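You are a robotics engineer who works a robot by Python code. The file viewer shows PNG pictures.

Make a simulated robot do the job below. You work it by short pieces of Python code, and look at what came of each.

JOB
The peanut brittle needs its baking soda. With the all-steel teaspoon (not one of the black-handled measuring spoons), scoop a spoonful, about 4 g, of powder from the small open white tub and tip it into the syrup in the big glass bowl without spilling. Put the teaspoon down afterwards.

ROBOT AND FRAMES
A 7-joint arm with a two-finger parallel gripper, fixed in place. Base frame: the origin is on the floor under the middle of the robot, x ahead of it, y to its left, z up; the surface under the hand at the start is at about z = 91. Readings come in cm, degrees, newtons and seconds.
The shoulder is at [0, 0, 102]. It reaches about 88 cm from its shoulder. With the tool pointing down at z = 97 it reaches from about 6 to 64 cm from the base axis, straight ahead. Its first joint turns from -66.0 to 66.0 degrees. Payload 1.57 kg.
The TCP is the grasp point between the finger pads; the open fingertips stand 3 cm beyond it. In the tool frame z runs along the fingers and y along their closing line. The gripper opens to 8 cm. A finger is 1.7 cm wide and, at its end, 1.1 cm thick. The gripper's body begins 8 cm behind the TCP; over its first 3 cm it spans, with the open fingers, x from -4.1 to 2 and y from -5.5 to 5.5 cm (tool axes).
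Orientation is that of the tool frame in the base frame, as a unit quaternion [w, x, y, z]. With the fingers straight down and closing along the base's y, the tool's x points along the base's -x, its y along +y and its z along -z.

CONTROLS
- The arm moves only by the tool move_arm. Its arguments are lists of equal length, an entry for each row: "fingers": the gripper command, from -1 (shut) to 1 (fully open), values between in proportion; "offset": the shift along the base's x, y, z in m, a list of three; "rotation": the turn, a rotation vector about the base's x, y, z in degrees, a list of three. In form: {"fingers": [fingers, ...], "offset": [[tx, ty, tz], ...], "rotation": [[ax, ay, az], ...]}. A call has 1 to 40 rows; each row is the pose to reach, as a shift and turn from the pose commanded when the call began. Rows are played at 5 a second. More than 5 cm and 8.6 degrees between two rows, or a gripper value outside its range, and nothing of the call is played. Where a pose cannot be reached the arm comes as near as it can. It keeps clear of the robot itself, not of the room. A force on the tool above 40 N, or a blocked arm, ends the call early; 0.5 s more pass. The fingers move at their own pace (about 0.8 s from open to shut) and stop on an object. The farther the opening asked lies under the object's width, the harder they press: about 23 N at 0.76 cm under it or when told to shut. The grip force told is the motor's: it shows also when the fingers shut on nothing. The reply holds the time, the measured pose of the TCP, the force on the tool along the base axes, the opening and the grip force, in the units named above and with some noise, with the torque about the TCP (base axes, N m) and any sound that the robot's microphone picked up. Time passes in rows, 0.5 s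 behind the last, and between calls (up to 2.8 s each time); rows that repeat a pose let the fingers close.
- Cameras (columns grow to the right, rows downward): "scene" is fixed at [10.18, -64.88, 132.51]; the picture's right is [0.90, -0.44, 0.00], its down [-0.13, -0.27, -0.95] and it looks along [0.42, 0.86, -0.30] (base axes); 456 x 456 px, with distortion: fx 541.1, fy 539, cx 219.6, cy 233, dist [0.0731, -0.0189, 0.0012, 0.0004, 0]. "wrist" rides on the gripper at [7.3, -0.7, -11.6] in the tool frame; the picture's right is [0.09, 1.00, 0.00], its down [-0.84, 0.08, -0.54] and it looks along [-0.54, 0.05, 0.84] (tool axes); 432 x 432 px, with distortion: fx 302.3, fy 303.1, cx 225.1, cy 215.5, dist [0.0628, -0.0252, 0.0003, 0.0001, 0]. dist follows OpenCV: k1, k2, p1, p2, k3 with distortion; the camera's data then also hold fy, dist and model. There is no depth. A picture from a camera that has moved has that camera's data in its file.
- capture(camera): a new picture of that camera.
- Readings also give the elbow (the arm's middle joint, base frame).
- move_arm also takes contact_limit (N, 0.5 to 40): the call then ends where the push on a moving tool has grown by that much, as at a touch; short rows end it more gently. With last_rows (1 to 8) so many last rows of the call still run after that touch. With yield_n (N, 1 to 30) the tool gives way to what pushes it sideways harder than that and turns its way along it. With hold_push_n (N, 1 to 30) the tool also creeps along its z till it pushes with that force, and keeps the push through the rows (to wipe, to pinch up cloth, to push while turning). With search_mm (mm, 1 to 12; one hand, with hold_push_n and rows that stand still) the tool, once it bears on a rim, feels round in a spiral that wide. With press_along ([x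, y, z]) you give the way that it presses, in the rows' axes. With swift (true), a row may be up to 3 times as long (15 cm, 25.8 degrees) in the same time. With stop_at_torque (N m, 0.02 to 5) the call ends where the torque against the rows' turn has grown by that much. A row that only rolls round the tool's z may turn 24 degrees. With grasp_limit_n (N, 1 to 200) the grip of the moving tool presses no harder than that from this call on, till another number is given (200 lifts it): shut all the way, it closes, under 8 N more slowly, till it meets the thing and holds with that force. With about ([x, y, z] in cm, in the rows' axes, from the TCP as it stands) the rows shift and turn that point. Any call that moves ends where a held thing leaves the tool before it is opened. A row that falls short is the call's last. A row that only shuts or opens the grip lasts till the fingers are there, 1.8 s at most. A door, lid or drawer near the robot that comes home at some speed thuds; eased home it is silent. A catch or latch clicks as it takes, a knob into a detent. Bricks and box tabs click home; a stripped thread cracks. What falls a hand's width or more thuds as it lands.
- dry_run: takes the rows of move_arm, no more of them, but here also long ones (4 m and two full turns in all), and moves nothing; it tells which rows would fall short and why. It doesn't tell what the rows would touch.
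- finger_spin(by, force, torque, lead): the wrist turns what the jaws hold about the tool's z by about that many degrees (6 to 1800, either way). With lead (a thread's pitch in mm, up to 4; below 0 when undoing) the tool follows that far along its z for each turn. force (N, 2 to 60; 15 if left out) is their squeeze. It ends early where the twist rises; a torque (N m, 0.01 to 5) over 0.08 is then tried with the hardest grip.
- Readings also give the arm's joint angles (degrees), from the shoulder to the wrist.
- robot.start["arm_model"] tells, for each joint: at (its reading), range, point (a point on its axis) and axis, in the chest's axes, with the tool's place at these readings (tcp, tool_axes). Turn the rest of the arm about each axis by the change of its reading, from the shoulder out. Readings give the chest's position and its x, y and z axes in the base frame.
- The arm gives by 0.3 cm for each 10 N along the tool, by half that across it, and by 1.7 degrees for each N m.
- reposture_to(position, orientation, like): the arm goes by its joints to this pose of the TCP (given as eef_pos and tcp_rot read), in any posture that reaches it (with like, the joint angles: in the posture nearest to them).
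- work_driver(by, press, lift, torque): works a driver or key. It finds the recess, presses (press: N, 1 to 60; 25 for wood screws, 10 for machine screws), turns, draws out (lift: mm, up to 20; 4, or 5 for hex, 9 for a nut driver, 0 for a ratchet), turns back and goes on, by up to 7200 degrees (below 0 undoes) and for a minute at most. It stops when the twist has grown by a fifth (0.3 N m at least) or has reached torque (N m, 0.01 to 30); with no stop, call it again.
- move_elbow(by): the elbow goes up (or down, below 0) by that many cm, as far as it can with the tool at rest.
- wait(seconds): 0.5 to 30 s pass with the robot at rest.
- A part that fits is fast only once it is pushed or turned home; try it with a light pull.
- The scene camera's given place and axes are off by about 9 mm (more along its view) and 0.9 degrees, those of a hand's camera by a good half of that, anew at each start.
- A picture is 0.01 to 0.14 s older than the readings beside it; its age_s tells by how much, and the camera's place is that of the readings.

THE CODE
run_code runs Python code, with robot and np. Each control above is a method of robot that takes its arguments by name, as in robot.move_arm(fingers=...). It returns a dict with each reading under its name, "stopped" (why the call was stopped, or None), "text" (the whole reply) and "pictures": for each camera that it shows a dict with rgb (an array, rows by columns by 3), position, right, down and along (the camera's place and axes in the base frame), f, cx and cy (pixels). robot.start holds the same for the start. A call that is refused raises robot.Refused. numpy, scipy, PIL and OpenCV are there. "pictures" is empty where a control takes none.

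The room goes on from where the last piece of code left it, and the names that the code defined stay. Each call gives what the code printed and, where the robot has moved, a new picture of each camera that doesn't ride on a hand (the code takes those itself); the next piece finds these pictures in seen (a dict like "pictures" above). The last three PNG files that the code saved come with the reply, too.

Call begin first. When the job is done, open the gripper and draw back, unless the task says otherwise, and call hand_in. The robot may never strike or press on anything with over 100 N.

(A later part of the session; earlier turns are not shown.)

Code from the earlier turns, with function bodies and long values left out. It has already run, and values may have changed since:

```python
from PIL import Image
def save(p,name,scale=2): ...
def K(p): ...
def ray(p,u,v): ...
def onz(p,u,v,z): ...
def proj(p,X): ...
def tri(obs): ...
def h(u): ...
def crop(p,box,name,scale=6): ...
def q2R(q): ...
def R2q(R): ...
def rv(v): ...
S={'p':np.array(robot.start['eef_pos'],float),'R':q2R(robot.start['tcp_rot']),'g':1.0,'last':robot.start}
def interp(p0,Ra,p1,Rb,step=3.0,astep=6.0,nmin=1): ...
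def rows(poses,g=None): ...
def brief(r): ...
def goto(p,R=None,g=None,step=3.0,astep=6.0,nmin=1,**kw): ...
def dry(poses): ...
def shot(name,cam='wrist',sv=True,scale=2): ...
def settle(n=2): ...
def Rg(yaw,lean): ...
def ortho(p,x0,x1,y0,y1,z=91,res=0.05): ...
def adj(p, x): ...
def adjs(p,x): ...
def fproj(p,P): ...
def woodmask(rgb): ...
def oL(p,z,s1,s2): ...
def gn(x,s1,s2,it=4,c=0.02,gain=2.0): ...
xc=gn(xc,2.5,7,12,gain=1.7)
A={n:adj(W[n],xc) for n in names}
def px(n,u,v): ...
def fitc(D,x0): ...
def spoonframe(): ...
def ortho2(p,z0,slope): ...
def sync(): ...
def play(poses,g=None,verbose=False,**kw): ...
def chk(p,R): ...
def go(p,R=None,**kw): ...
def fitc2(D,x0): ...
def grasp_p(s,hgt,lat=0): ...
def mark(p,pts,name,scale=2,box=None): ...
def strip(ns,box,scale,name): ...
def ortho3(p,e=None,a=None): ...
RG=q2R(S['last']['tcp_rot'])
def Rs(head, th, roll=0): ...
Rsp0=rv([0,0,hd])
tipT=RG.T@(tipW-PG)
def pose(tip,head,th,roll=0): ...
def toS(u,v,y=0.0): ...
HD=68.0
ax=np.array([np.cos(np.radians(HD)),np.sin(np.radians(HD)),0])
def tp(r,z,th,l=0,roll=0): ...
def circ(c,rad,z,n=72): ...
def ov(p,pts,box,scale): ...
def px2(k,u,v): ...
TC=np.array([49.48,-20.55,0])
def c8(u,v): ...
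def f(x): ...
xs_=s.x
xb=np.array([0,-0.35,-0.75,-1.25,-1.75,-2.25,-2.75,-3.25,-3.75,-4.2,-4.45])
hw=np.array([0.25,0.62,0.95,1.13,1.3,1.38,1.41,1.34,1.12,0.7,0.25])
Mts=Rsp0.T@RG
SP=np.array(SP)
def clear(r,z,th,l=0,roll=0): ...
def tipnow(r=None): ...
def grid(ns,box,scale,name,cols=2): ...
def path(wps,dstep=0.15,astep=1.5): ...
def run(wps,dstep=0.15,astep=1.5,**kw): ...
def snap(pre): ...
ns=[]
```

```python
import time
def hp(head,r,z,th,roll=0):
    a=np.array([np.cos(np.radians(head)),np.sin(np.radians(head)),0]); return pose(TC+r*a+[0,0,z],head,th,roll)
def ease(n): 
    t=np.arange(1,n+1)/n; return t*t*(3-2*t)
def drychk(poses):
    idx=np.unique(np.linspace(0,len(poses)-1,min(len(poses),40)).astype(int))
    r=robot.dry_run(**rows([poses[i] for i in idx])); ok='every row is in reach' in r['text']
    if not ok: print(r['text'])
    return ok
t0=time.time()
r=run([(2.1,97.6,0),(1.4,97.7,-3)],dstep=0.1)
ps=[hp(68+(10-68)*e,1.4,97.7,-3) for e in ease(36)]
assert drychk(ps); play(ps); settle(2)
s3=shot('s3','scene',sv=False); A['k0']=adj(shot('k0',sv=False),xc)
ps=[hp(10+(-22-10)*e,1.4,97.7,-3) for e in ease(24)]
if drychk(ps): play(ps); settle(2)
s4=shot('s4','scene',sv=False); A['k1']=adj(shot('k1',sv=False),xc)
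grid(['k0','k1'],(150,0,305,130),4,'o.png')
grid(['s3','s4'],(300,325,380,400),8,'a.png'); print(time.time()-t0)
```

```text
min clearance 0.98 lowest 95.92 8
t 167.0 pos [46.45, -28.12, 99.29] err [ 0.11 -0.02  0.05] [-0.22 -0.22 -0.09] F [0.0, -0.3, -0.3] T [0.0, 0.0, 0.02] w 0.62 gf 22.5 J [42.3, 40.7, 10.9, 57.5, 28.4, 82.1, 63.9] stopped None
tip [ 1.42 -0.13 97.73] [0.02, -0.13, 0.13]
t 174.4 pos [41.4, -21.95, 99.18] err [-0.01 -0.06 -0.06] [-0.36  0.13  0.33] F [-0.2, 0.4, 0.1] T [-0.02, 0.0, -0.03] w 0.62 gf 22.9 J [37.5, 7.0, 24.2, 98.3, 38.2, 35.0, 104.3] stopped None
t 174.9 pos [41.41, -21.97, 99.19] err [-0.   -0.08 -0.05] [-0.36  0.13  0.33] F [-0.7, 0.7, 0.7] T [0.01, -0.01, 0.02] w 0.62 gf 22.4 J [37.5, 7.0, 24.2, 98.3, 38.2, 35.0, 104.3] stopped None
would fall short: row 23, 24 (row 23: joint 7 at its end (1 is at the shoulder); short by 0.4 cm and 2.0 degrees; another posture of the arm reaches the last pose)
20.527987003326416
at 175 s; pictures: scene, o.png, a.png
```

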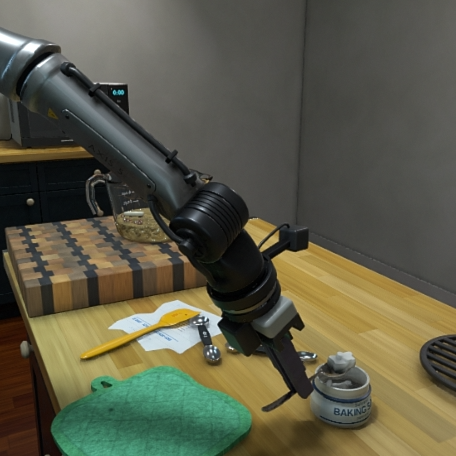

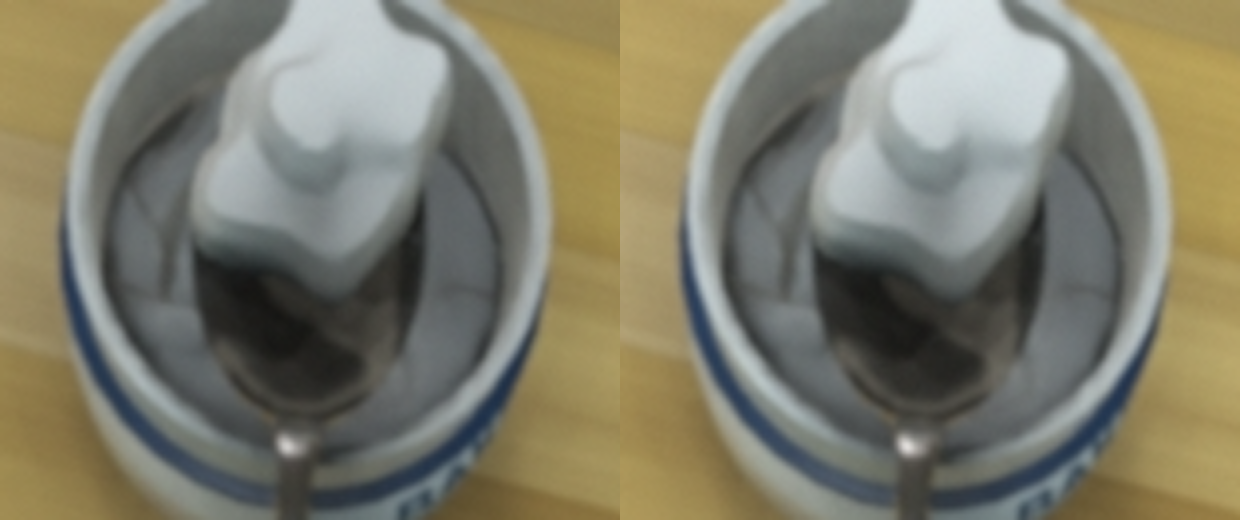

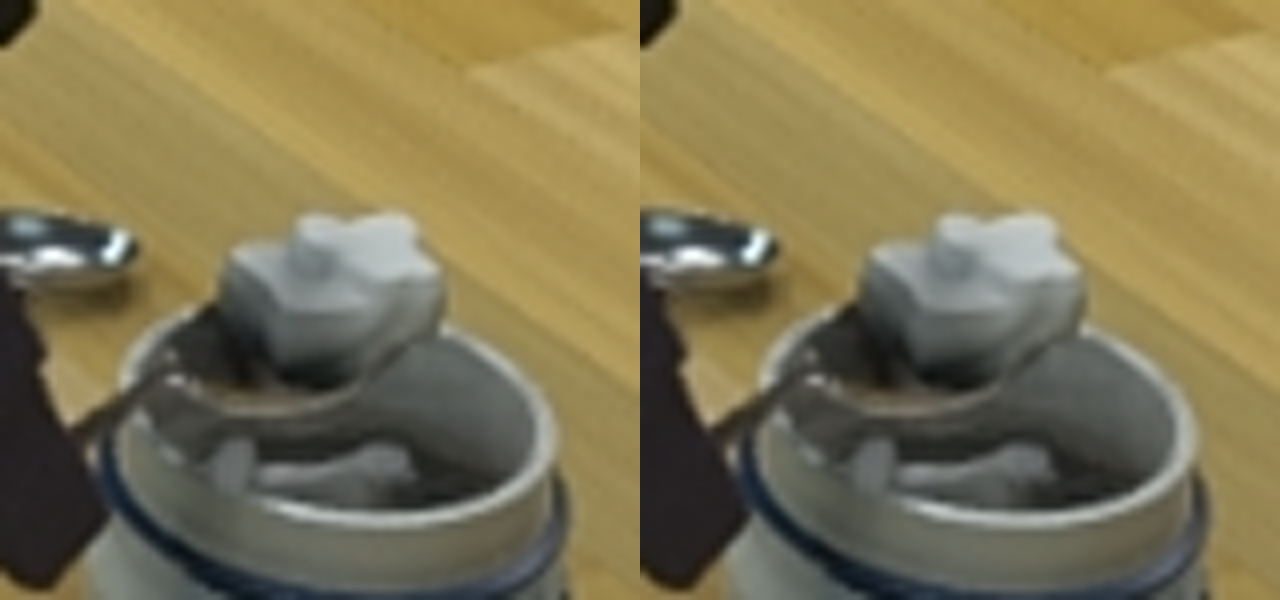

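```python
t0=time.time()
def sample(n):
    o=[]
    for i in range(n):
        r=robot.move_arm(fingers=[-1.0],offset=[[0,0,0]],rotation=[[0,0,0]])
        o.append([r['time']]+list(r['ft_force'])+list(r['ft_torque'])+[r['grip_width']])
    S['last']=r
    return np.array(o)
a=sample(20); print(time.time()-t0,a[:,0],a.mean(0),a.std(0)); print(list(S['last']['pictures'].keys()))
t0=time.time()
r=robot.wait(seconds=0.5); print(time.time()-t0,r['text'])
t0=time.time()
r=robot.wait(seconds=10); print(time.time()-t0,r['text'])
```

```text
13.997992277145386 [175.2 175.5 175.8 176.1 176.4 176.7 177.  177.3 177.6 177.9 178.2 178.5
 178.8 179.1 179.4 179.7 180.  180.3 180.6 180.9] [178.05   0.22   0.07  -0.15   0.     0.01  -0.     0.62] [1.73 0.38 0.53 0.63 0.01 0.03 0.01 0.  ]
[]
1.0976405143737793 time: 181.4
eef_pos: [41.41, -21.97, 99.19]
tcp_rot: [-0.016, 0.963, 0.079, 0.256]
ft_force: [1.1, 0.1, -0.4]
mean force: [0.15, -0.19, -0.19]
ft_torque: [-0.01, 0.02, 0.0]
grip_width: 0.62
grasp_force: 22.6
joint angles: [37.5, 7.0, 24.2, 98.3, 38.2, 35.0, 104.3]
elbow: [11.13, -8.74, 134.54]
chest position: [0.05, -0.09, 102.03]
chest axes: [[1.0, 0.0, 0.0], [0.0, 1.0, 0.0], [0.0, 0.0, 1.0]]
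17.19348907470703 time: 191.4
eef_pos: [41.41, -21.97, 99.19]
tcp_rot: [-0.016, 0.963, 0.079, 0.256]
ft_force: [-0.1, 0.0, 0.0]
mean force: [-0.05, 0.07, -0.15]
ft_torque: [0.01, -0.02, 0.02]
grip_width: 0.62
grasp_force: 22.9
joint angles: [37.5, 7.0, 24.2, 98.3, 38.2, 35.0, 104.3]
elbow: [11.13, -8.74, 134.54]
chest position: [0.05, -0.09, 102.03]
chest axes: [[1.0, 0.0, 0.0], [0.0, 1.0, 0.0], [0.0, 0.0, 1.0]]
at 191 s; pictures: scene
```

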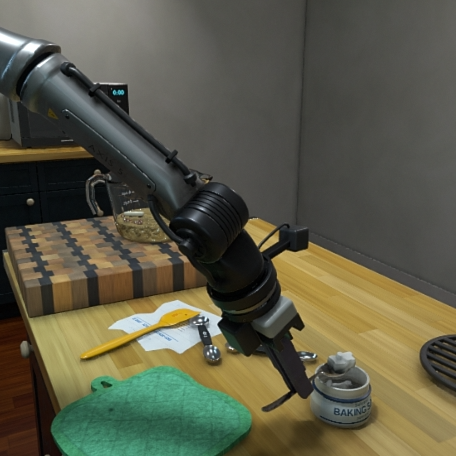

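```python
def inS(p,ref):
    # camera expressed in the spoon frame
    M=Rsp0.T@RG@ref['R'].T; q=dict(p)
    q['position']=M@(p['position']-ref['tcp']-ref['R']@tipT)
    for k in('right','down','along'): q[k]=M@p[k]
    return q
cw=inS(A['k0'],A['k0']); cs=inS(adjs(s3,xs_),s3)
w4=lambda u,v:(150+(u+.5)/4-.5,(v+.5)/4-.5); s8=lambda u,v:(300+(u+.5)/8-.5,325+(v+.5)/8-.5)
print(cw['position'],cs['position'])
print('neck px',(fproj(cs,np.array([[-4.45,0,0.17]]))-[300,325]+.5)*8-.5)
for k,(a,b) in {'neck':((294,443),(170,378)),'rear':((338,255),(285,310)),'left':((212,190),(237,252)),'rf':((438,62),(436,266)),'bump':((300,110),(318,226))}.items():
    print(k,tri([(cw,*w4(*a)),(cs,*s8(*b))]))
bowlpts=SP[:330]
rimpts=np.array([(x,s_*np.interp(-x,-xb,hw),0) for x in np.linspace(0,-4.45,25) for s_ in(-1,1)])
a=ov(cs,rimpts,(310,340,370,390),14); 
Image.fromarray(a).save('a.png'); Image.fromarray(ov(cw,rimpts,(180,0,280,120),7)).save('b.png')
```

```text
[-8.2   0.53 15.55] [-45.97 -37.48  35.8 ]
neck px [[198.67 377.77]]
neck (array([-4.73,  0.15,  0.22]), [0.12, 0.12])
rear (array([-2.75, -0.22,  0.77]), [0.11, 0.11])
left (array([-2.19,  1.25,  0.81]), [0.09, 0.09])
rf (array([-0.79, -1.21,  1.2 ]), [0.02, 0.02])
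bump (array([-1.56,  0.3 ,  1.46]), [0.07, 0.07])
at 191 s; pictures: a.png, b.png
```

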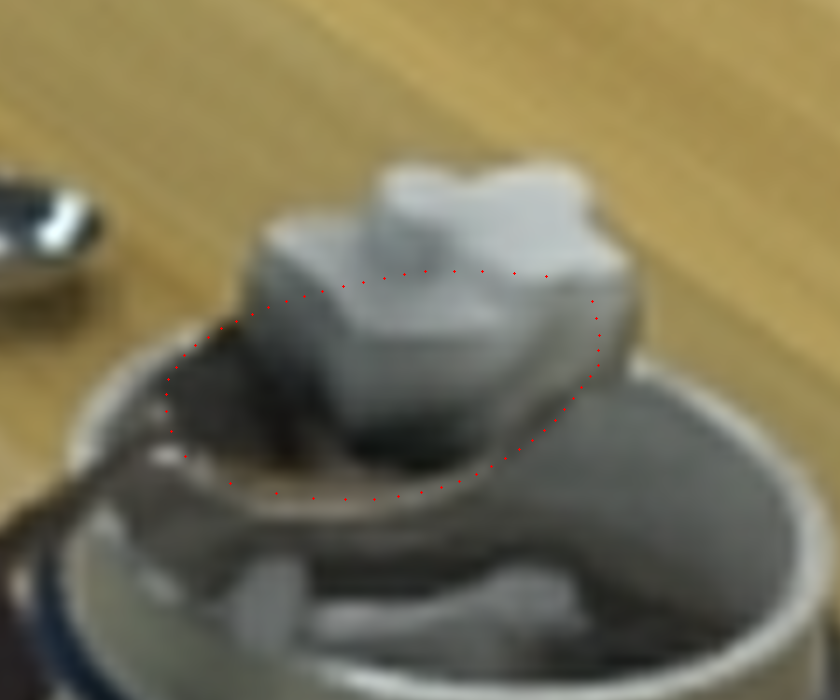

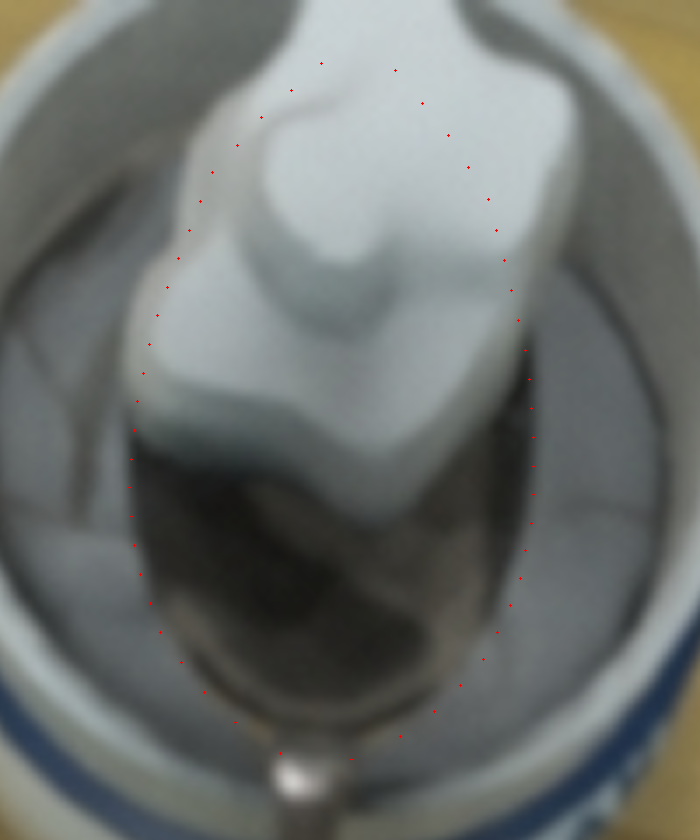

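```python
def weigh(n):
    o=[]
    for i in range(n):
        r=robot.wait(seconds=0.5)
        o.append([r['time']]+list(r['mean force'])+list(r['ft_torque'])+[r['grip_width']])
    S['last']=r
    return np.array(o)
t0=time.time(); L1=weigh(150); print(time.time()-t0)
np.set_printoptions(precision=4,suppress=True)
print(L1.mean(0),L1.std(0)); print(L1.reshape(5,30,-1).mean(1))
print([round(np.corrcoef(L1[:-1,k],L1[1:,k])[0,1],2) for k in range(1,7)])
```

```text
155.15725922584534
[229.9253   0.0313   0.0372  -0.2621   0.0015   0.0072  -0.0007   0.62  ] [22.0842  0.2203  0.2145  0.225   0.0209  0.0207  0.0203  0.    ]
[[199.3267   0.081    0.0763  -0.2277   0.0017   0.007    0.0007   0.62  ]
 [214.62     0.0533   0.0333  -0.225   -0.0067   0.002   -0.0053   0.62  ]
 [229.93     0.0397   0.037   -0.36     0.0053   0.0113   0.0003   0.62  ]
 [245.2233  -0.005    0.0193  -0.174    0.0053   0.0107  -0.002    0.62  ]
 [260.5267  -0.0127   0.02    -0.324    0.002    0.005    0.0027   0.62  ]]
[np.float64(0.06), np.float64(-0.09), np.float64(-0.11), np.float64(-0.04), np.float64(-0.07), np.float64(0.13)]
at 268 s; pictures: scene
```

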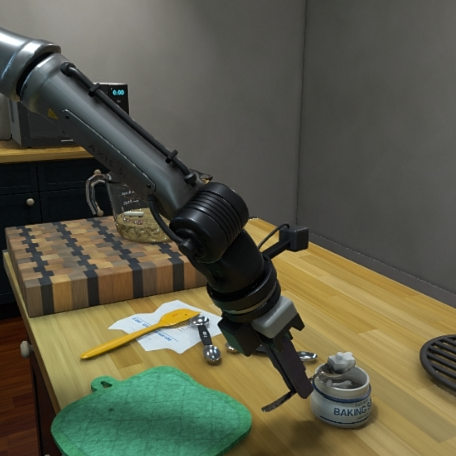

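```python
t0=time.time(); L1=np.vstack([L1,weigh(300)]); print(time.time()-t0)
print(L1.mean(0),L1.std(0)/np.sqrt(len(L1))); print(L1.reshape(-1,150,8).mean(1))
```

```text
261.1129312515259
[306.4251   0.0146   0.0178  -0.2895  -0.0006   0.0096  -0.0014   0.62  ] [3.1231 0.0102 0.0107 0.0107 0.001  0.001  0.001  0.    ]
[[229.9253   0.0313   0.0372  -0.2621   0.0015   0.0072  -0.0007   0.62  ]
 [306.4253  -0.0097  -0.0073  -0.3095  -0.0013   0.0092  -0.0022   0.62  ]
 [382.9247   0.0221   0.0237  -0.2969  -0.0021   0.0125  -0.0012   0.62  ]]
at 421 s; pictures: scene
```

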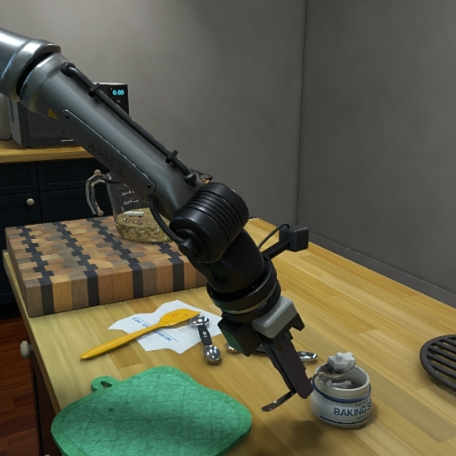

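```python
t0=time.time(); L1=np.vstack([L1,weigh(300)]); print(time.time()-t0)
print(L1.mean(0),L1.std(0)/np.sqrt(len(L1))); print(L1.reshape(-1,150,8).mean(1))
A['k2']=adj(shot('k2',sv=False),xc); grid(['k0','k2'],(150,0,305,130),4,'o.png')
```

```text
281.41095209121704
[382.9251   0.0186   0.0181  -0.2976  -0.0005   0.0097  -0.0013   0.62  ] [4.0319 0.0079 0.0083 0.0084 0.0007 0.0008 0.0007 0.    ]
[[229.9253   0.0313   0.0372  -0.2621   0.0015   0.0072  -0.0007   0.62  ]
 [306.4253  -0.0097  -0.0073  -0.3095  -0.0013   0.0092  -0.0022   0.62  ]
 [382.9247   0.0221   0.0237  -0.2969  -0.0021   0.0125  -0.0012   0.62  ]
 [459.4253   0.0427   0.0273  -0.3231  -0.0005   0.0082  -0.0014   0.62  ]
 [535.9247   0.0067   0.0096  -0.2965  -0.0003   0.0114  -0.0007   0.62  ]]
at 574 s; pictures: scene, o.png
```

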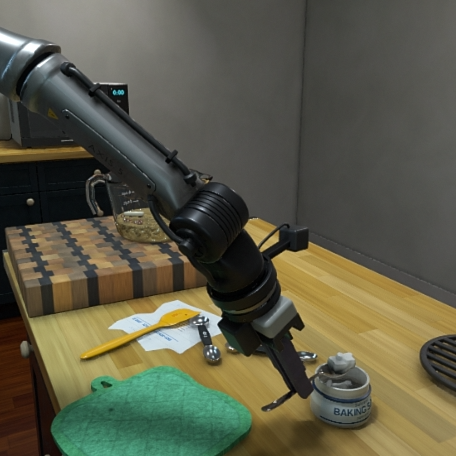

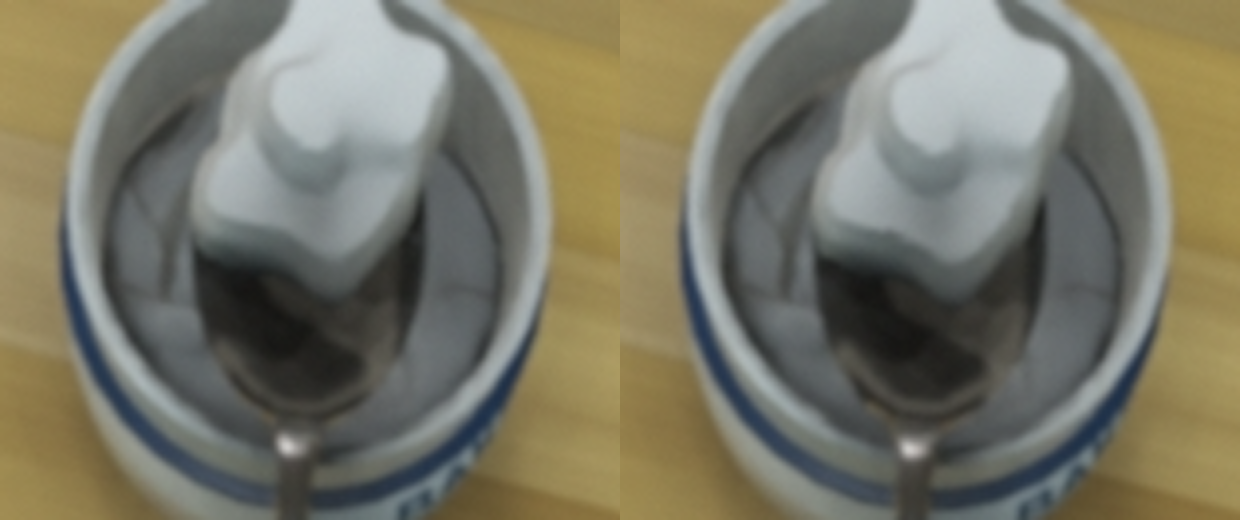

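```python
np.set_printoptions(precision=2,suppress=True)
ps=[hp(10+(68-10)*e,1.4,97.7,-3) for e in ease(36)]
assert drychk(ps); play(ps)
ns=[]
r=run([(1.4,97.7,-3),(1.1,96.8,12),(0.7,96.0,27)],dstep=0.15); snap('m')
r=run([(0.7,96.0,27),(0.45,95.4,40)]); snap('m')
r=run([(0.45,95.4,40),(0.2,95.1,52)]); snap('m')
r=run([(0.2,95.1,52),(-0.1,95.0,65)]); snap('m')
grid(ns,(150,0,305,130),4,'o.png')
```

```text
t 581.2 pos [46.29, -28.01, 99.17] err [-0.05  0.09 -0.07] [-0.29 -0.1  -0.13] F [-0.2, 0.3, -0.3] T [0.01, 0.02, 0.03] w 0.62 gf 23.3 J [42.2, 40.3, 11.3, 57.9, 28.3, 81.6, 64.1] stopped None
min clearance 0.78 lowest 95.75 20
t 585.7 pos [46.87, -26.78, 102.06] err [ 0.02  0.07 -0.06] [-0.31 -0.21  0.25] F [-0.1, -0.4, -0.6] T [-0.02, -0.01, 0.0] w 0.62 gf 23.0 J [29.7, 32.5, 10.9, 61.8, 0.0, 73.6, 82.8] stopped None
tip [ 0.75  0.   95.91] [-0.11, 0.28, -1.03]
min clearance 0.78 lowest 95.28 9
t 588.1 pos [47.4, -25.67, 103.05] err [ 0.06 -0.05 -0.01] [0.1  0.03 0.26] F [1.4, -0.1, -0.4] T [-0.04, -0.01, 0.0] w 0.62 gf 23.3 J [23.1, 32.0, 10.9, 62.0, -13.6, 74.5, 93.0] stopped None
tip [ 0.44 -0.03 95.4 ] [-0.26, 0.03, -0.38]
min clearance 0.84 lowest 95.04 8
t 590.2 pos [47.9, -24.27, 103.89] err [ 0.01 -0.01  0.06] [-0.21 -0.05  0.21] F [0.2, 0.4, -0.2] T [0.0, 0.0, 0.03] w 0.62 gf 22.9 J [16.8, 32.1, 11.6, 62.3, -26.0, 76.9, 102.3] stopped None
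tip [ 0.16 -0.01 95.15] [0.24, 0.22, 0.01]
min clearance 1.02 lowest 94.96 9
t 592.5 pos [48.55, -22.64, 104.49] err [-0.01 -0.03  0.03] [-0.4   0.    0.35] F [0.0, -0.2, 0.5] T [-0.03, 0.0, 0.02] w 0.62 gf 22.5 J [10.4, 34.2, 12.2, 61.4, -38.1, 82.2, 110.7] stopped None
tip [-0.19 -0.01 95.02] [-0.39, -0.01, 0.2]
at 593 s; pictures: scene, o.png
```

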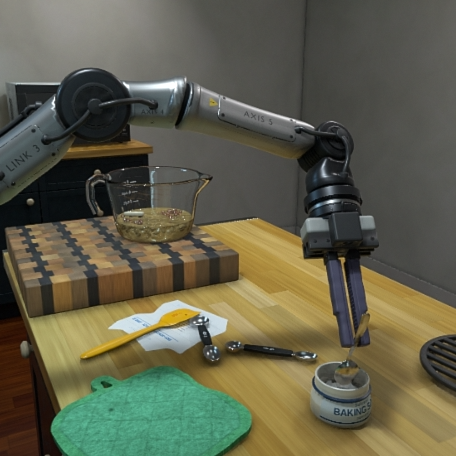

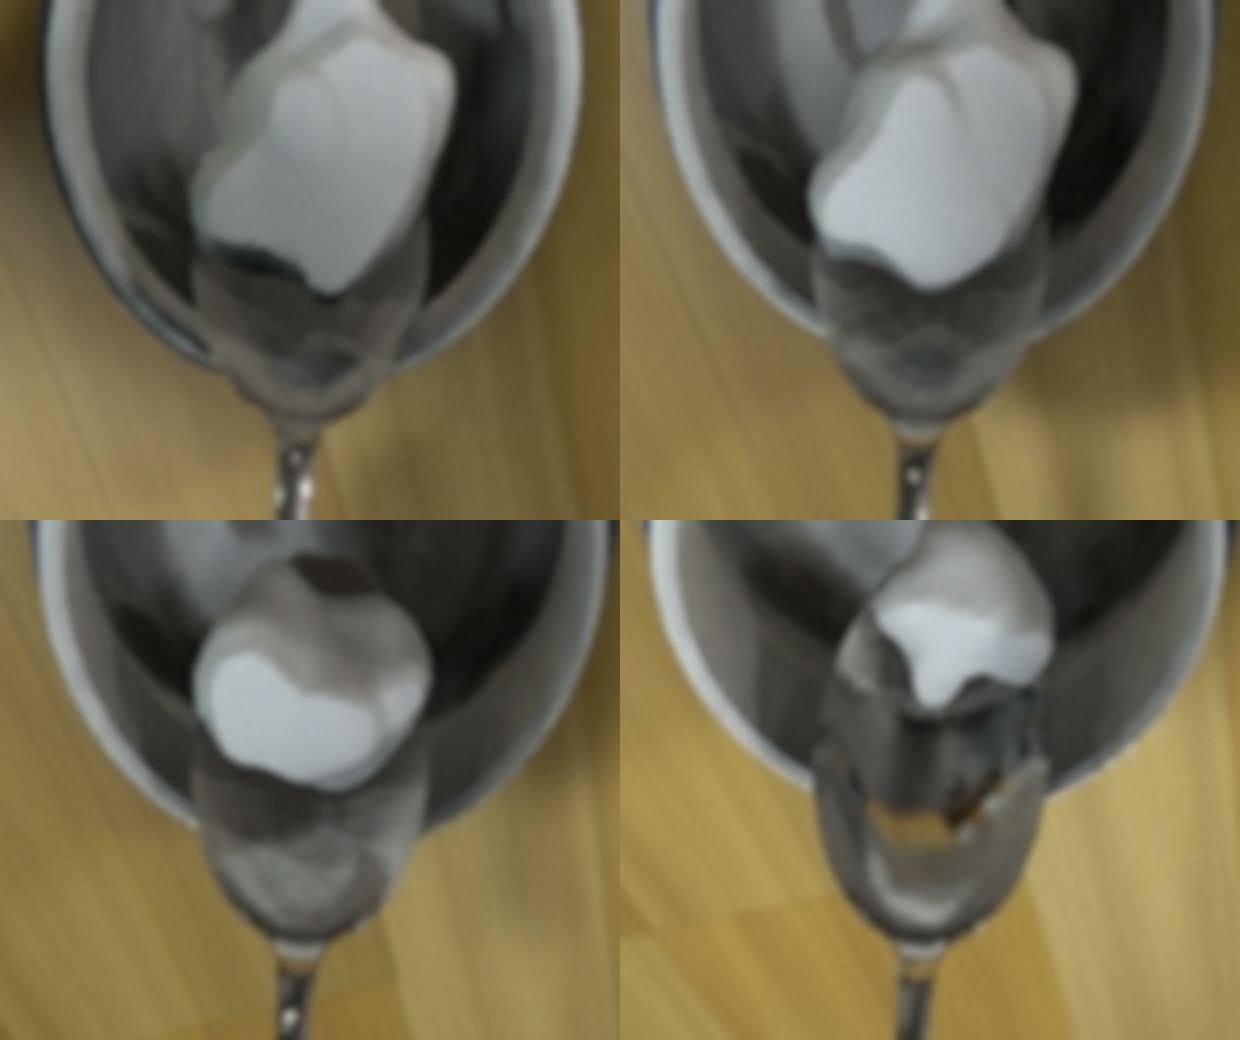

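```python
ns=[]
r=run([(-0.1,95.0,65),(-0.2,95.1,76)]); snap('n')
assert drychk([tp(*x) for x in path([(-0.2,95.1,76),(-0.2,95.2,88)])])
r=run([(-0.2,95.1,76),(-0.2,95.2,88)]); snap('n')
r=run([(-0.2,95.2,88),(-0.2,96.5,65)],dstep=0.3,astep=3); snap('n')
r=run([(-0.2,96.5,65),(1.4,98,20),(1.4,97.7,-3)],dstep=0.4,astep=4); snap('n')
grid(ns,(150,0,305,130),4,'o.png')
```

```text
min clearance 1.26 lowest 94.97 8
t 594.8 pos [49.18, -20.99, 104.82] err [-0.03  0.01  0.02] [-0.16  0.05  0.17] F [0.6, -0.6, -0.6] T [-0.03, 0.0, 0.01] w 0.62 gf 23.3 J [5.5, 37.0, 12.8, 60.3, -47.0, 87.8, 116.4] stopped None
tip [-0.23  0.03 95.12] [-0.48, -0.36, -0.56]
min clearance 1.56 lowest 95.09 8
t 596.9 pos [49.97, -19.07, 104.72] err [ 0.    0.05 -0.03] [-0.37 -0.02  0.21] F [0.4, 0.1, -0.5] T [0.01, -0.02, -0.01] w 0.62 gf 23.0 J [1.0, 41.6, 13.4, 58.2, -56.0, 94.9, 121.2] stopped None
tip [-0.21 -0.01 95.18] [-0.3, 0.11, 0.04]
min clearance 1.81 lowest 95.35 8
t 599.0 pos [48.59, -22.68, 106.0] err [0.07 0.03 0.04] [-0.2   0.09  0.23] F [-0.5, -0.1, 0.7] T [0.0, -0.01, 0.02] w 0.62 gf 23.2 J [10.5, 34.1, 11.4, 59.8, -37.9, 84.1, 109.2] stopped None
tip [-0.19 -0.04 96.53] [0.15, 0.11, -0.13]
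min clearance 0.98 lowest 95.92 18
t 603.1 pos [46.35, -28.09, 99.24] err [ 0.01  0.01 -0.  ] [ 0.04 -0.22  0.01] F [0.6, -0.1, 0.4] T [-0.04, 0.01, -0.03] w 0.62 gf 22.6 J [42.4, 40.2, 12.0, 56.9, 28.6, 82.3, 63.8] stopped None
tip [ 1.42 -0.01 97.72] [-0.46, 0.0, -0.5]
at 603 s; pictures: scene, o.png
```

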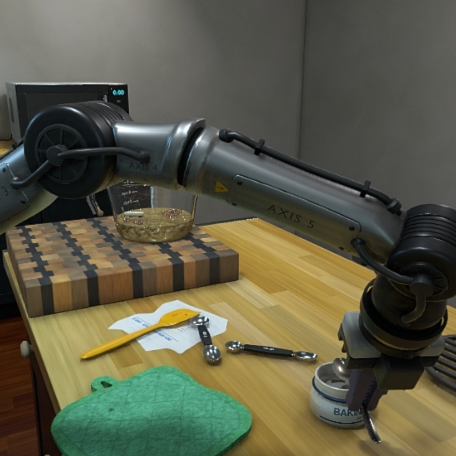

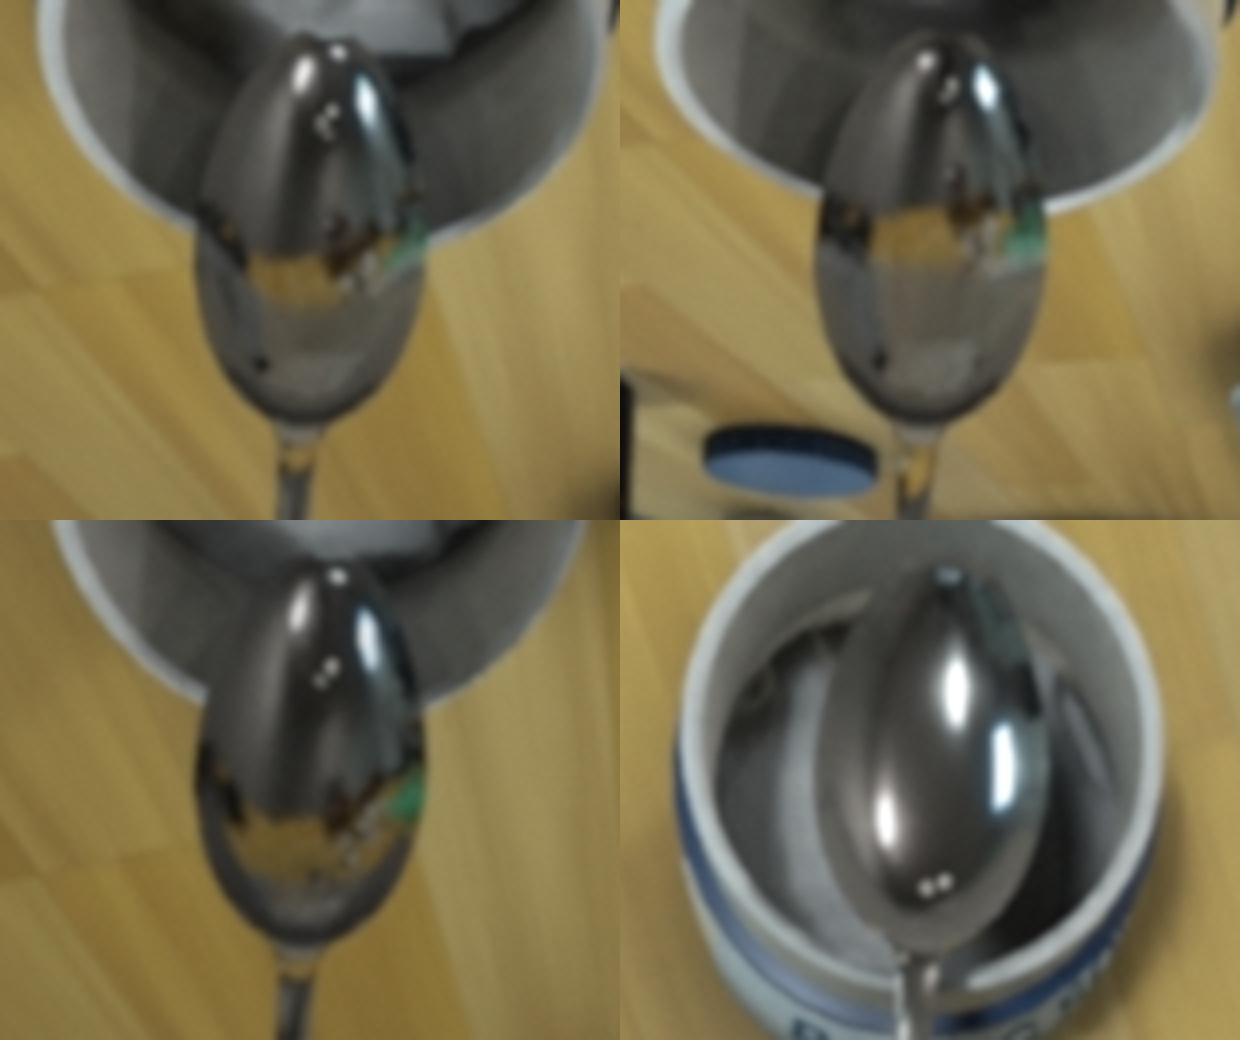

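```python
print('ms end',onz(A['w1'],h(612),h(345),91.5),'trivet',onz(A['w1'],h(368),h(490),93),onz(A['w1'],h(488),h(575),93))
r=go(*tp(1.4,100.5,-3),step=1)
r=go(*pose([66,-2,100],10,-3),step=2,astep=4)
r=go(*pose([66,-2,93.4],10,-3),step=1); settle(2)
ns=[]; snap('q')
np.set_printoptions(precision=4,suppress=True)
L0=weigh(150); snap('q'); L0=np.vstack([L0,weigh(150)]); snap('q')
print(L0.mean(0),L0.std(0)/np.sqrt(len(L0)))
strip(['h6']+ns,(185,0,265,300),3.5,'o.png')
```

```text
ms end [53.18 -9.07 91.5 ] trivet [ 64.18 -23.09  93.  ] [ 71.22 -14.24  93.  ]
t 604.2 pos [46.32, -28.08, 102.06] err [-0.02  0.02  0.02] [-0.14 -0.34 -0.04] F [-0.1, -0.9, -0.4] T [0.0, -0.01, 0.0] w 0.62 gf 23.5 J [42.3, 40.0, 9.9, 55.0, 28.3, 86.0, 65.9] stopped None
t 607.7 pos [56.75, -3.61, 101.49] err [ 0.2  -0.03 -0.05] [-0.4   0.24  0.44] F [0.8, -0.4, 0.2] T [0.03, -0.01, 0.01] w 0.62 gf 23.4 J [6.4, 19.7, 16.8, 82.9, 13.6, 32.4, 154.4] stopped None
t 609.5 pos [56.52, -3.58, 94.81] err [-0.03  0.   -0.13] [-0.38  0.16 -0.04] F [-0.1, 0.5, 0.4] T [0.03, 0.01, 0.01] w 0.62 gf 22.7 J [6.4, 22.0, 22.2, 85.6, 18.5, 22.5, 149.2] stopped None
t 610.0 pos [56.52, -3.6, 94.85] err [-0.03 -0.02 -0.09] [-0.38  0.16 -0.04] F [0.9, -0.4, 0.2] T [0.03, 0.02, -0.02] w 0.62 gf 23.3 J [6.4, 21.9, 22.2, 85.6, 18.5, 22.6, 149.2] stopped None
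[686.765    0.0114   0.0038  -0.2423   0.0011   0.0091  -0.0001   0.62  ] [2.5501 0.012  0.0128 0.0136 0.0012 0.0012 0.0011 0.    ]
at 763 s; pictures: scene, o.png
```

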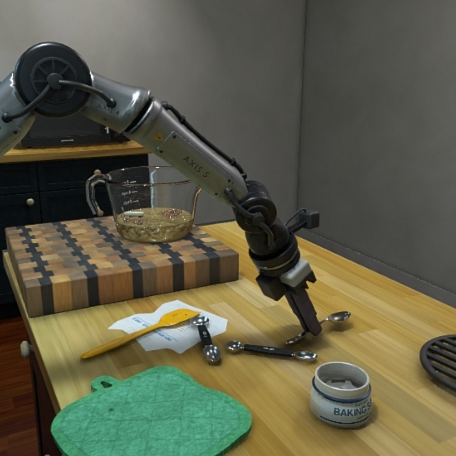

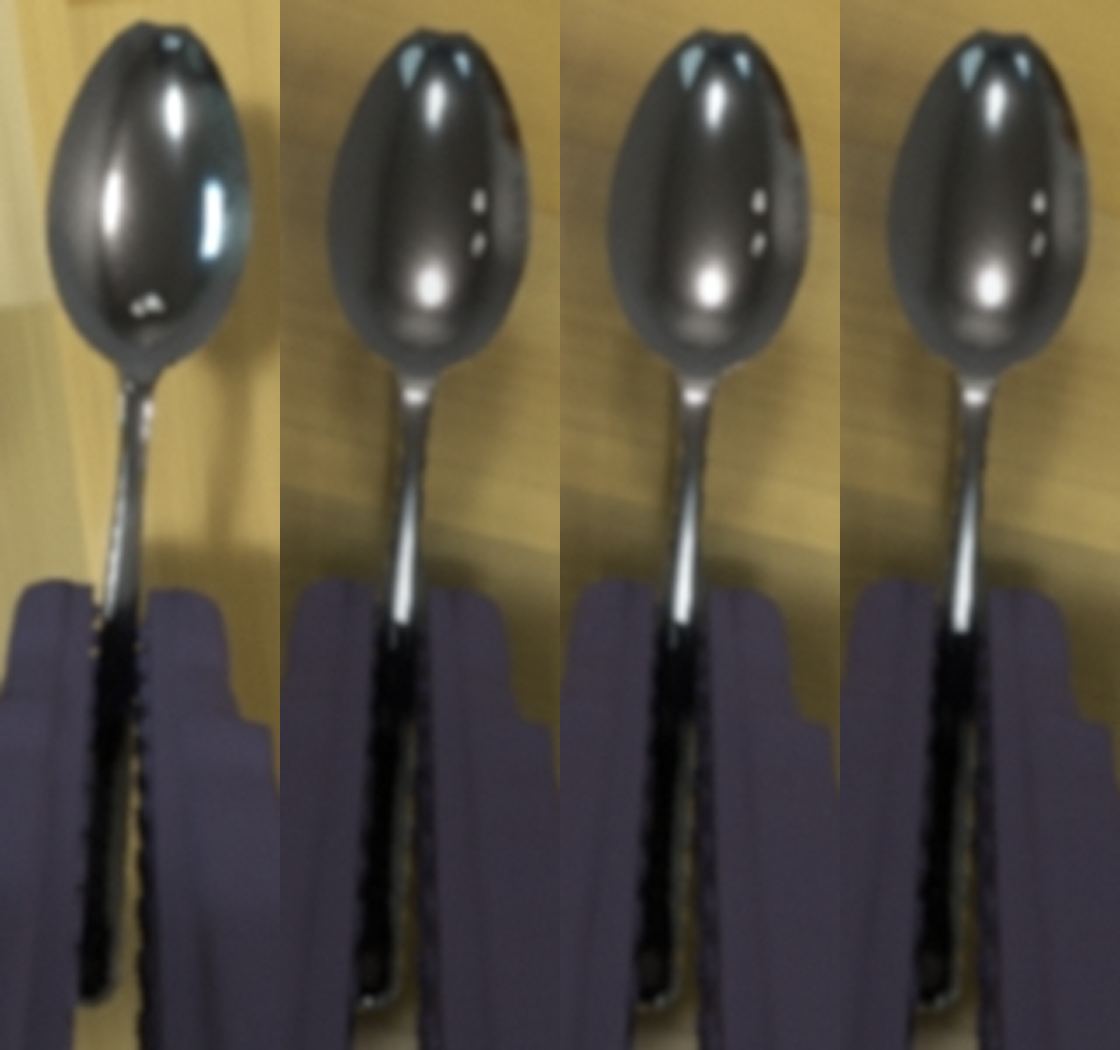

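```python
L0=np.vstack([L0,weigh(300)]); print(L0.mean(0),L0.std(0)/np.sqrt(len(L0)))
```

```text
[763.265    0.0042   0.0023  -0.2362   0.0012   0.0104  -0.0004   0.62  ] [3.6063 0.0084 0.0092 0.0091 0.0008 0.0008 0.0008 0.    ]
at 916 s; pictures: scene
```

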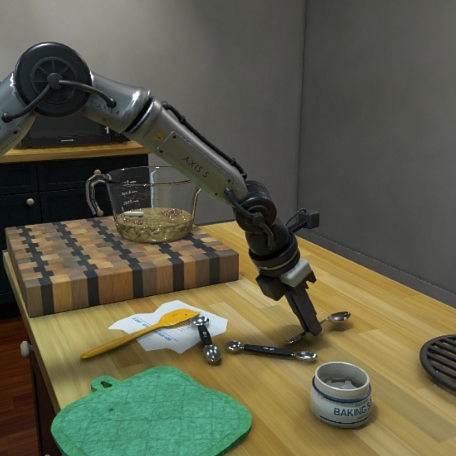

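```python
L0=np.vstack([L0,weigh(300)]); print(L0.mean(0),L0.std(0)/np.sqrt(len(L0))); print(L0.reshape(-1,150,8).mean(1))
l10=np.array([-np.sin(np.radians(10)),np.cos(np.radians(10)),0])
def mass(L,L0,lever=0.081):
    f=-(L[:,3].mean()-L0[:,3].mean())/0.00981; sf=0.224*np.sqrt(1/len(L)+1/len(L0))/0.00981
    t=((L[:,4:7]@l10).mean()-(L0[:,4:7]@l10).mean())/lever/0.00981; st=0.0203*np.sqrt(1/len(L)+1/len(L0))/lever/0.00981
    w=np.array([sf**-2,st**-2]); print('force %.2f+-%.2f torque %.2f+-%.2f both %.2f+-%.2f'%(f,sf,t,st,(w@[f,t])/w.sum(),w.sum()**-.5))
mass(L1,L0)
snap('q'); strip(['h6','q0','q2','q3'],(185,0,265,300),3.5,'o.png')
```

```text
[839.765    0.0032  -0.0032  -0.2464   0.0013   0.0104   0.0002   0.62  ] [4.4167 0.0071 0.0075 0.0076 0.0007 0.0007 0.0007 0.    ]
[[ 648.5147    0.0299    0.0052   -0.2408    0.0001    0.0081   -0.0018
     0.62  ]
 [ 725.0153   -0.0071    0.0024   -0.2438    0.002     0.0102    0.0016
     0.62  ]
 [ 801.5147   -0.0053    0.0011   -0.2302    0.0001    0.0108   -0.0016
     0.62  ]
 [ 878.0153   -0.0007    0.0004   -0.2301    0.0027    0.0124    0.0001
     0.62  ]
 [ 954.5147    0.0129   -0.0149   -0.2607    0.0041    0.0093    0.0016
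     0.62  ]
 [1031.0153   -0.0107   -0.0132   -0.2727   -0.0013    0.0114    0.0011
     0.62  ]]
force 5.22+-1.13 torque -0.44+-1.26 both 2.71+-0.84
at 1069 s; pictures: scene, o.png
```

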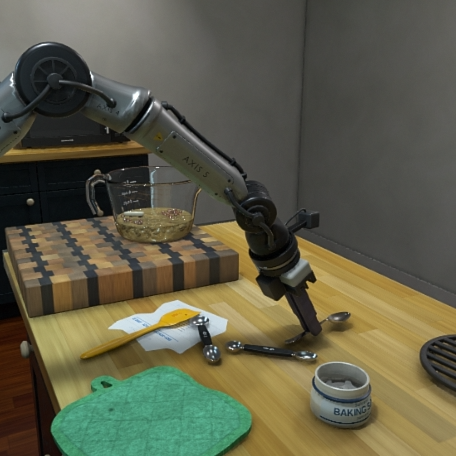

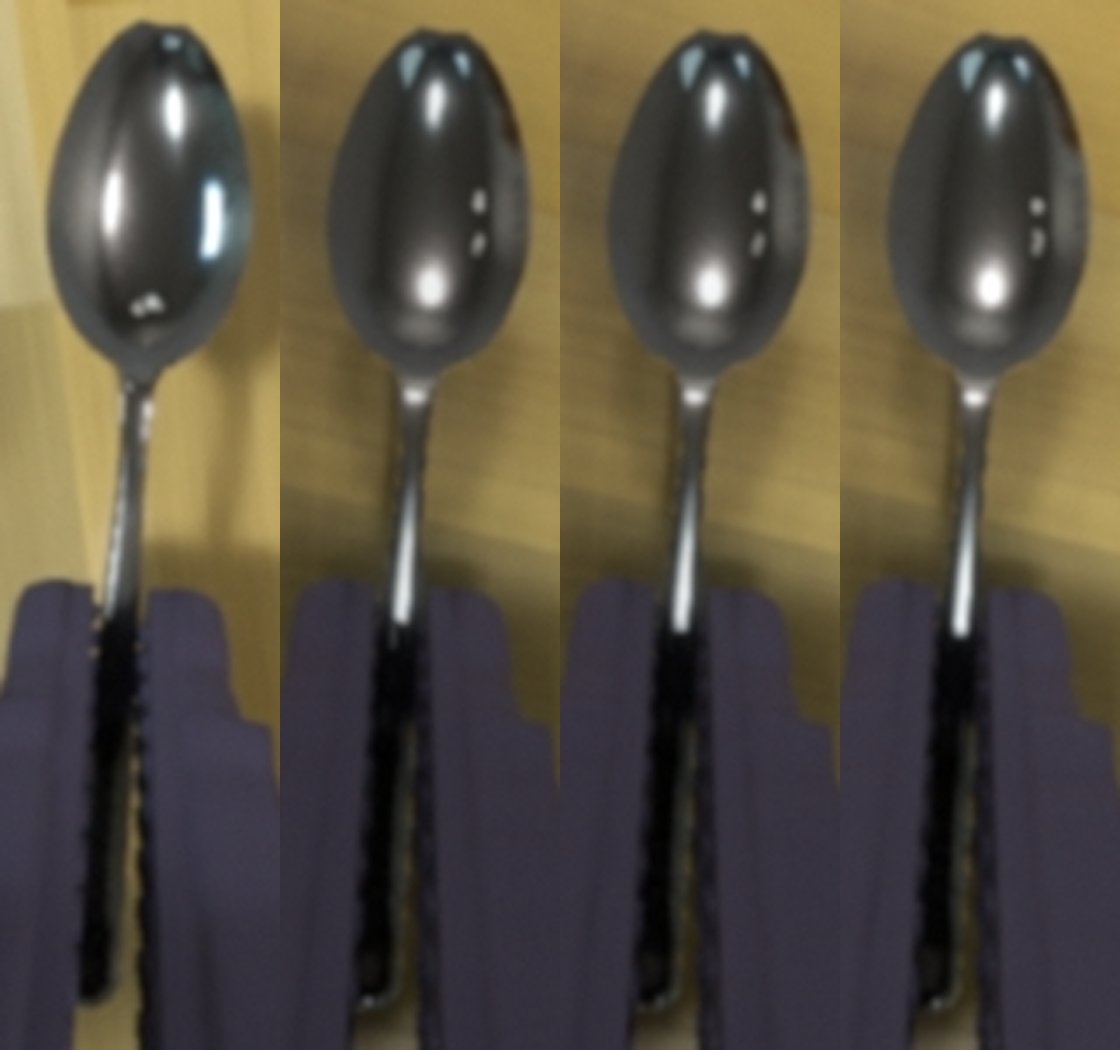

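```python
np.set_printoptions(precision=2,suppress=True)
tipT0=tipT.copy(); RG0=RG.copy(); SP0=SP.copy(); piv=np.array([-0.3,0,2.4])
def creep(deg):
    global tipT,RG,SP,Mts
    Q=rv([0,-deg,0])           # in tool frame: bowl goes down
    tipT=piv+Q@(tipT0-piv); RG=RG0@Q.T
    Mts=Rsp0.T@RG
    F=[Mts@(np.array([xt,y,zt])-tipT) for xt in np.linspace(-.85,.85,8) for y in np.linspace(-1.45,1.45,9) for zt in (3,2.5,2)]
    SP=np.vstack([SP0[:510],F])
p=A['q3']
for dg in (0,1,2,3):
    creep(dg); print(dg,tipT,(fproj(p,p['tcp']+p['R']@tipT)[0]-[185,0])*3.5, (Rsp0.T@RG0@(tipT-tipT0)))
BC=np.array([48.7,42.7,0])
G=[]
for zt in np.linspace(3,-8,12):
    w_=np.interp(-zt,[-3,0,8],[1.45,2.0,2.4])
    for x in(-1.1,1.1):
        for y in(-w_,0,w_): G.append((x,y,zt))
for zt in np.linspace(-8,-13,4):
    for x in np.linspace(-4.3,3,6):
        for y in np.linspace(-5.5,5.5,7): G.append((x,y,zt))
for zt in np.linspace(-13,-27,8):
    for a in np.linspace(0,6.28,12): G.append((5.5*np.cos(a),5.5*np.sin(a),zt))
for x in(5,7.3,10.5):
    for y in(-3.3,-.7,2):
        for zt in(-9.5,-12,-15.5): G.append((x,y,zt))
G=np.array(G)
def bclear(p,R):
    Pg=p+G@R.T; Ps=p+(SP[:510]@Mts+tipT)@R.T
    P=np.vstack([Pg,Ps]); rad=np.hypot(P[:,0]-BC[0],P[:,1]-BC[1]); dz=P[:,2]-110.9
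    rin=np.interp(P[:,2],[101,110.5],[8.0,9.4])
    dr=np.maximum(rin-rad,rad-16.5)
    d=np.where((dr>0)&(dz>0),np.hypot(dr,dz),np.maximum(dr,dz))
    return d.min()
print('handle',onz(A['b1'],h(855),h(400),109),'spout',onz(A['b1'],h(353),h(497),110.5))
for th,ro in [(0,0),(15,0),(25,-10),(33,-25),(40,-45),(45,-65),(48,-85),(50,-105)]:
    o=[]
    for off_ in (0,1.5):
        a=np.array([np.cos(np.radians(80)),np.sin(np.radians(80)),0])
        z=next(z for z in np.arange(103,120,0.25) if bclear(*pose(BC+off_*a+[0,0,z],80,th,ro))>=1.5)
        p_,R_=pose(BC+off_*a+[0,0,z],80,th,ro); o.append((float(z),round(float(np.linalg.norm(p_-22*R_[:,2]-[0,0,102])),1)))
    print(th,ro,round(np.degrees(np.arccos(np.cos(np.radians(th))*np.cos(np.radians(ro))))),o)
```

```text
0 [ 7.53 -0.11  6.11] [147.29  19.7 ] [0. 0. 0.]
1 [ 7.47 -0.11  6.25] [146.75  25.98] [ 0.   -0.   -0.15]
2 [ 7.4  -0.11  6.38] [146.2   32.34] [ 0.  -0.  -0.3]
3 [ 7.33 -0.11  6.52] [145.65  38.77] [ 0.   -0.   -0.45]
handle [ 37.77  50.75 109.  ] spout [ 58.48  34.45 110.5 ]
0 0 0 [(113.75, 59.9), (113.75, 60.6)]
15 0 15 [(111.25, 64.3), (110.75, 64.9)]
25 -10 27 [(110.0, 65.1), (108.75, 65.4)]
33 -25 41 [(108.75, 63.4), (107.0, 63.6)]
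40 -45 57 [(107.5, 59.1), (105.0, 59.0)]
45 -65 73 [(106.5, 53.4), (106.5, 54.6)]
48 -85 87 [(110.0, 49.0), (110.0, 50.2)]
50 -105 100 [(113.25, 45.1), (113.25, 46.2)]
at 1069 s; pictures: none, as the robot has not moved
```

```python
creep(2.5)
def bclear(p,R):
    Pg=p+G@R.T; Ps=p+(SP[:510]@Mts+tipT)@R.T
    P=np.vstack([Pg,Ps]); dx=P[:,0]-BC[0];dy=P[:,1]-BC[1]; rad=np.hypot(dx,dy); dz=P[:,2]-111.0
    az=np.degrees(np.arctan2(dy,dx)); da=lambda a:np.abs((az-a+180)%360-180)
    rout=np.where(da(143.6)<22,17,np.where(da(-40)<25,14,10.8))
    rin=np.interp(P[:,2],[101,110.5],[8.0,9.4])
    dr=np.maximum(rin-rad,rad-rout)
    d=np.where((dr>0)&(dz>0),np.hypot(dr,dz),np.maximum(dr,dz))
    return d.min()
HB=80; ab=np.array([np.cos(np.radians(HB)),np.sin(np.radians(HB)),0])
# off, z, th, roll
DW=np.array([(1.0,114.5,0,0),(1.0,111.6,15,-5),(1.0,109.3,27,-18),(0.8,107.5,36,-33),(0.5,106.2,47,-47),(0.3,105.8,60,-58),(0,105.8,72,-66),(0,105.8,82,-72)])
def bp(o,z,th,ro): return pose(BC+o*ab+[0,0,z],HB,th,ro)
def bpath(Wp,astep=2.5):
    out=[]
    for a,b in zip(Wp[:-1],Wp[1:]):
        n=int(np.ceil(max(np.hypot(b[2]-a[2],b[3]-a[3])/astep,abs(b[1]-a[1])/0.6)))
        out+=[a+(b-a)*i/n for i in range(1,n+1)]
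    return out
for w in DW:
    p_,R_=bp(*w); print(w,round(bclear(p_,R_),2),round(float(np.linalg.norm(p_-22*R_[:,2]-[0,0,102])),1))
print(min(bclear(*bp(*w)) for w in bpath(DW)))
r=go(*pose([66,-2,100],10,-3),step=1.5)
r=go(*tp(1.4,102,-3),step=2,astep=4)
def carry(z0,n=70):
    a=TC+1.4*ax+[0,0,z0]; b=BC+ab+[0,0,114.5]; out=[]
    for e in ease(n):
        P=a+(b-a)*e; P[2]=z0+(114.5-z0)*min(1,(e/0.55))**1*(1) if False else z0+(114.5-z0)*np.sin(min(1,e/0.6)*np.pi/2)
        out.append(pose(P,HD+(HB-HD)*e,-3))
    return out
ps=carry(102); print(min(bclear(*x) for x in ps), max(np.linalg.norm(a[0]-b[0]) for a,b in zip(ps[:-1],ps[1:])))
print(drychk(ps))
print(drychk(ps[9::10]+[bp(*w) for w in bpath(DW,5)]))
```

```text
[  1.  114.5   0.    0. ] 2.43 61.0
[  1.  111.6  15.   -5. ] 2.09 64.0
[  1.  109.3  27.  -18. ] 1.86 64.1
[  0.8 107.5  36.  -33. ] 1.84 62.2
[  0.5 106.2  47.  -47. ] 2.41 60.8
[  0.3 105.8  60.  -58. ] 1.82 61.1
[  0.  105.8  72.  -66. ] 0.58 61.8
[  0.  105.8  82.  -72. ] 0.4 62.6
0.3055275252412031
t 1070.4 pos [56.38, -3.72, 101.43] err [-0.08 -0.12 -0.07] [-0.58  0.24 -0.05] F [-0.4, -0.4, -0.4] T [-0.01, 0.01, 0.01] w 0.62 gf 23.2 J [6.6, 17.7, 18.4, 85.3, 16.1, 28.2, 152.2] stopped None
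t 1073.9 pos [46.4, -27.98, 103.38] err [ 0.1   0.21 -0.12] [-0.33 -0.32 -0.27] F [-0.1, -0.3, -0.3] T [0.01, 0.03, 0.03] w 0.62 gf 22.5 J [43.2, 40.0, 10.0, 52.9, 30.4, 88.8, 66.1] stopped None
1.8003192673833845 1.357403582483843
True
True
at 1074 s; pictures: scene
```

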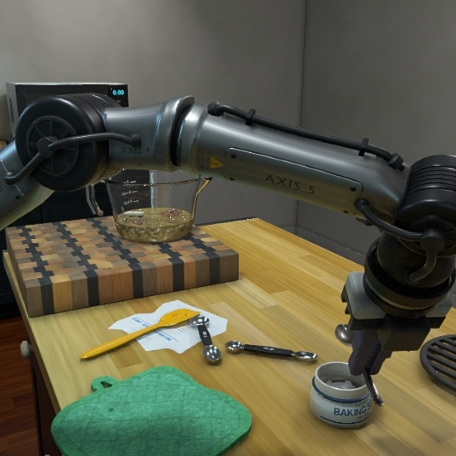

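```python
DW=np.array([(1.0,114.5,-3,0),(1.0,111.6,15,-5),(1.0,109.3,27,-18),(0.8,107.5,36,-33),(0.5,106.4,47,-47),(0.3,106.5,60,-56),(0,107.3,72,-63),(0,107.6,83,-68)])
print([round(bclear(*bp(*w)),2) for w in DW],min(bclear(*bp(*w)) for w in bpath(DW)))
def carry(z0,n=70):
    a=TC+1.4*ax+[0,0,z0]; b=BC+ab+[0,0,114.5]; out=[]
    for e in ease(n):
        P=a+(b-a)*e; P[2]=z0+(114.5-z0)*np.sin(min(1,e/0.55)*np.pi/2)
        out.append(pose(P,HD+(HB-HD)*e,-3))
    return out
r=play(carry(102,40)); settle(2); A['r0']=adj(shot('r0'),xc); sa0=shot('sa0','scene',sv=False)
assert not r['bad']
r=play([bp(*w) for w in bpath(DW[:5],3)],contact_limit=4); settle(2); A['r1']=adj(shot('r1'),xc); sa1=shot('sa1','scene',sv=False)
grid(['sa0','sa1'],(40,60,260,260),3,'a.png')
```

```text
[np.float64(1.8), np.float64(2.09), np.float64(1.86), np.float64(1.84), np.float64(2.46), np.float64(2.78), np.float64(2.33), np.float64(1.92)] 1.7924294180448568
t 1082.1 pos [47.16, 34.15, 115.97] err [ 0.05 -0.02 -0.03] [-0.43 -0.4  -0.  ] F [-0.1, 0.1, -0.2] T [-0.02, 0.02, -0.02] w 0.62 gf 22.7 J [-26.8, 27.4, 6.3, 57.2, 26.1, 69.9, 122.8] stopped None
t 1082.6 pos [47.15, 34.14, 115.97] err [ 0.04 -0.03 -0.03] [-0.43 -0.4  -0.  ] F [-0.8, -0.1, 0.4] T [-0.05, 0.01, -0.01] w 0.63 gf 22.8 J [-26.8, 27.4, 6.3, 57.2, 26.2, 69.9, 122.7] stopped None
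t 1088.1 pos [46.14, 37.92, 114.27] err [-0.18 -0.04 -0.03] [ 0.06 -0.33  0.15] F [-0.4, -0.2, 0.0] T [0.0, 0.0, 0.01] w 0.61 gf 22.8 J [-52.6, 33.8, 6.2, 53.1, -39.8, 75.1, 129.3] stopped None
t 1088.7 pos [46.18, 37.91, 114.26] err [-0.14 -0.05 -0.04] [ 0.13 -0.24  0.16] F [0.3, 0.1, 0.5] T [0.03, 0.03, -0.02] w 0.61 gf 23.3 J [-52.6, 33.8, 6.2, 53.1, -39.8, 75.1, 129.2] stopped None
at 1089 s; pictures: scene, r0.png, r1.png, a.png
```

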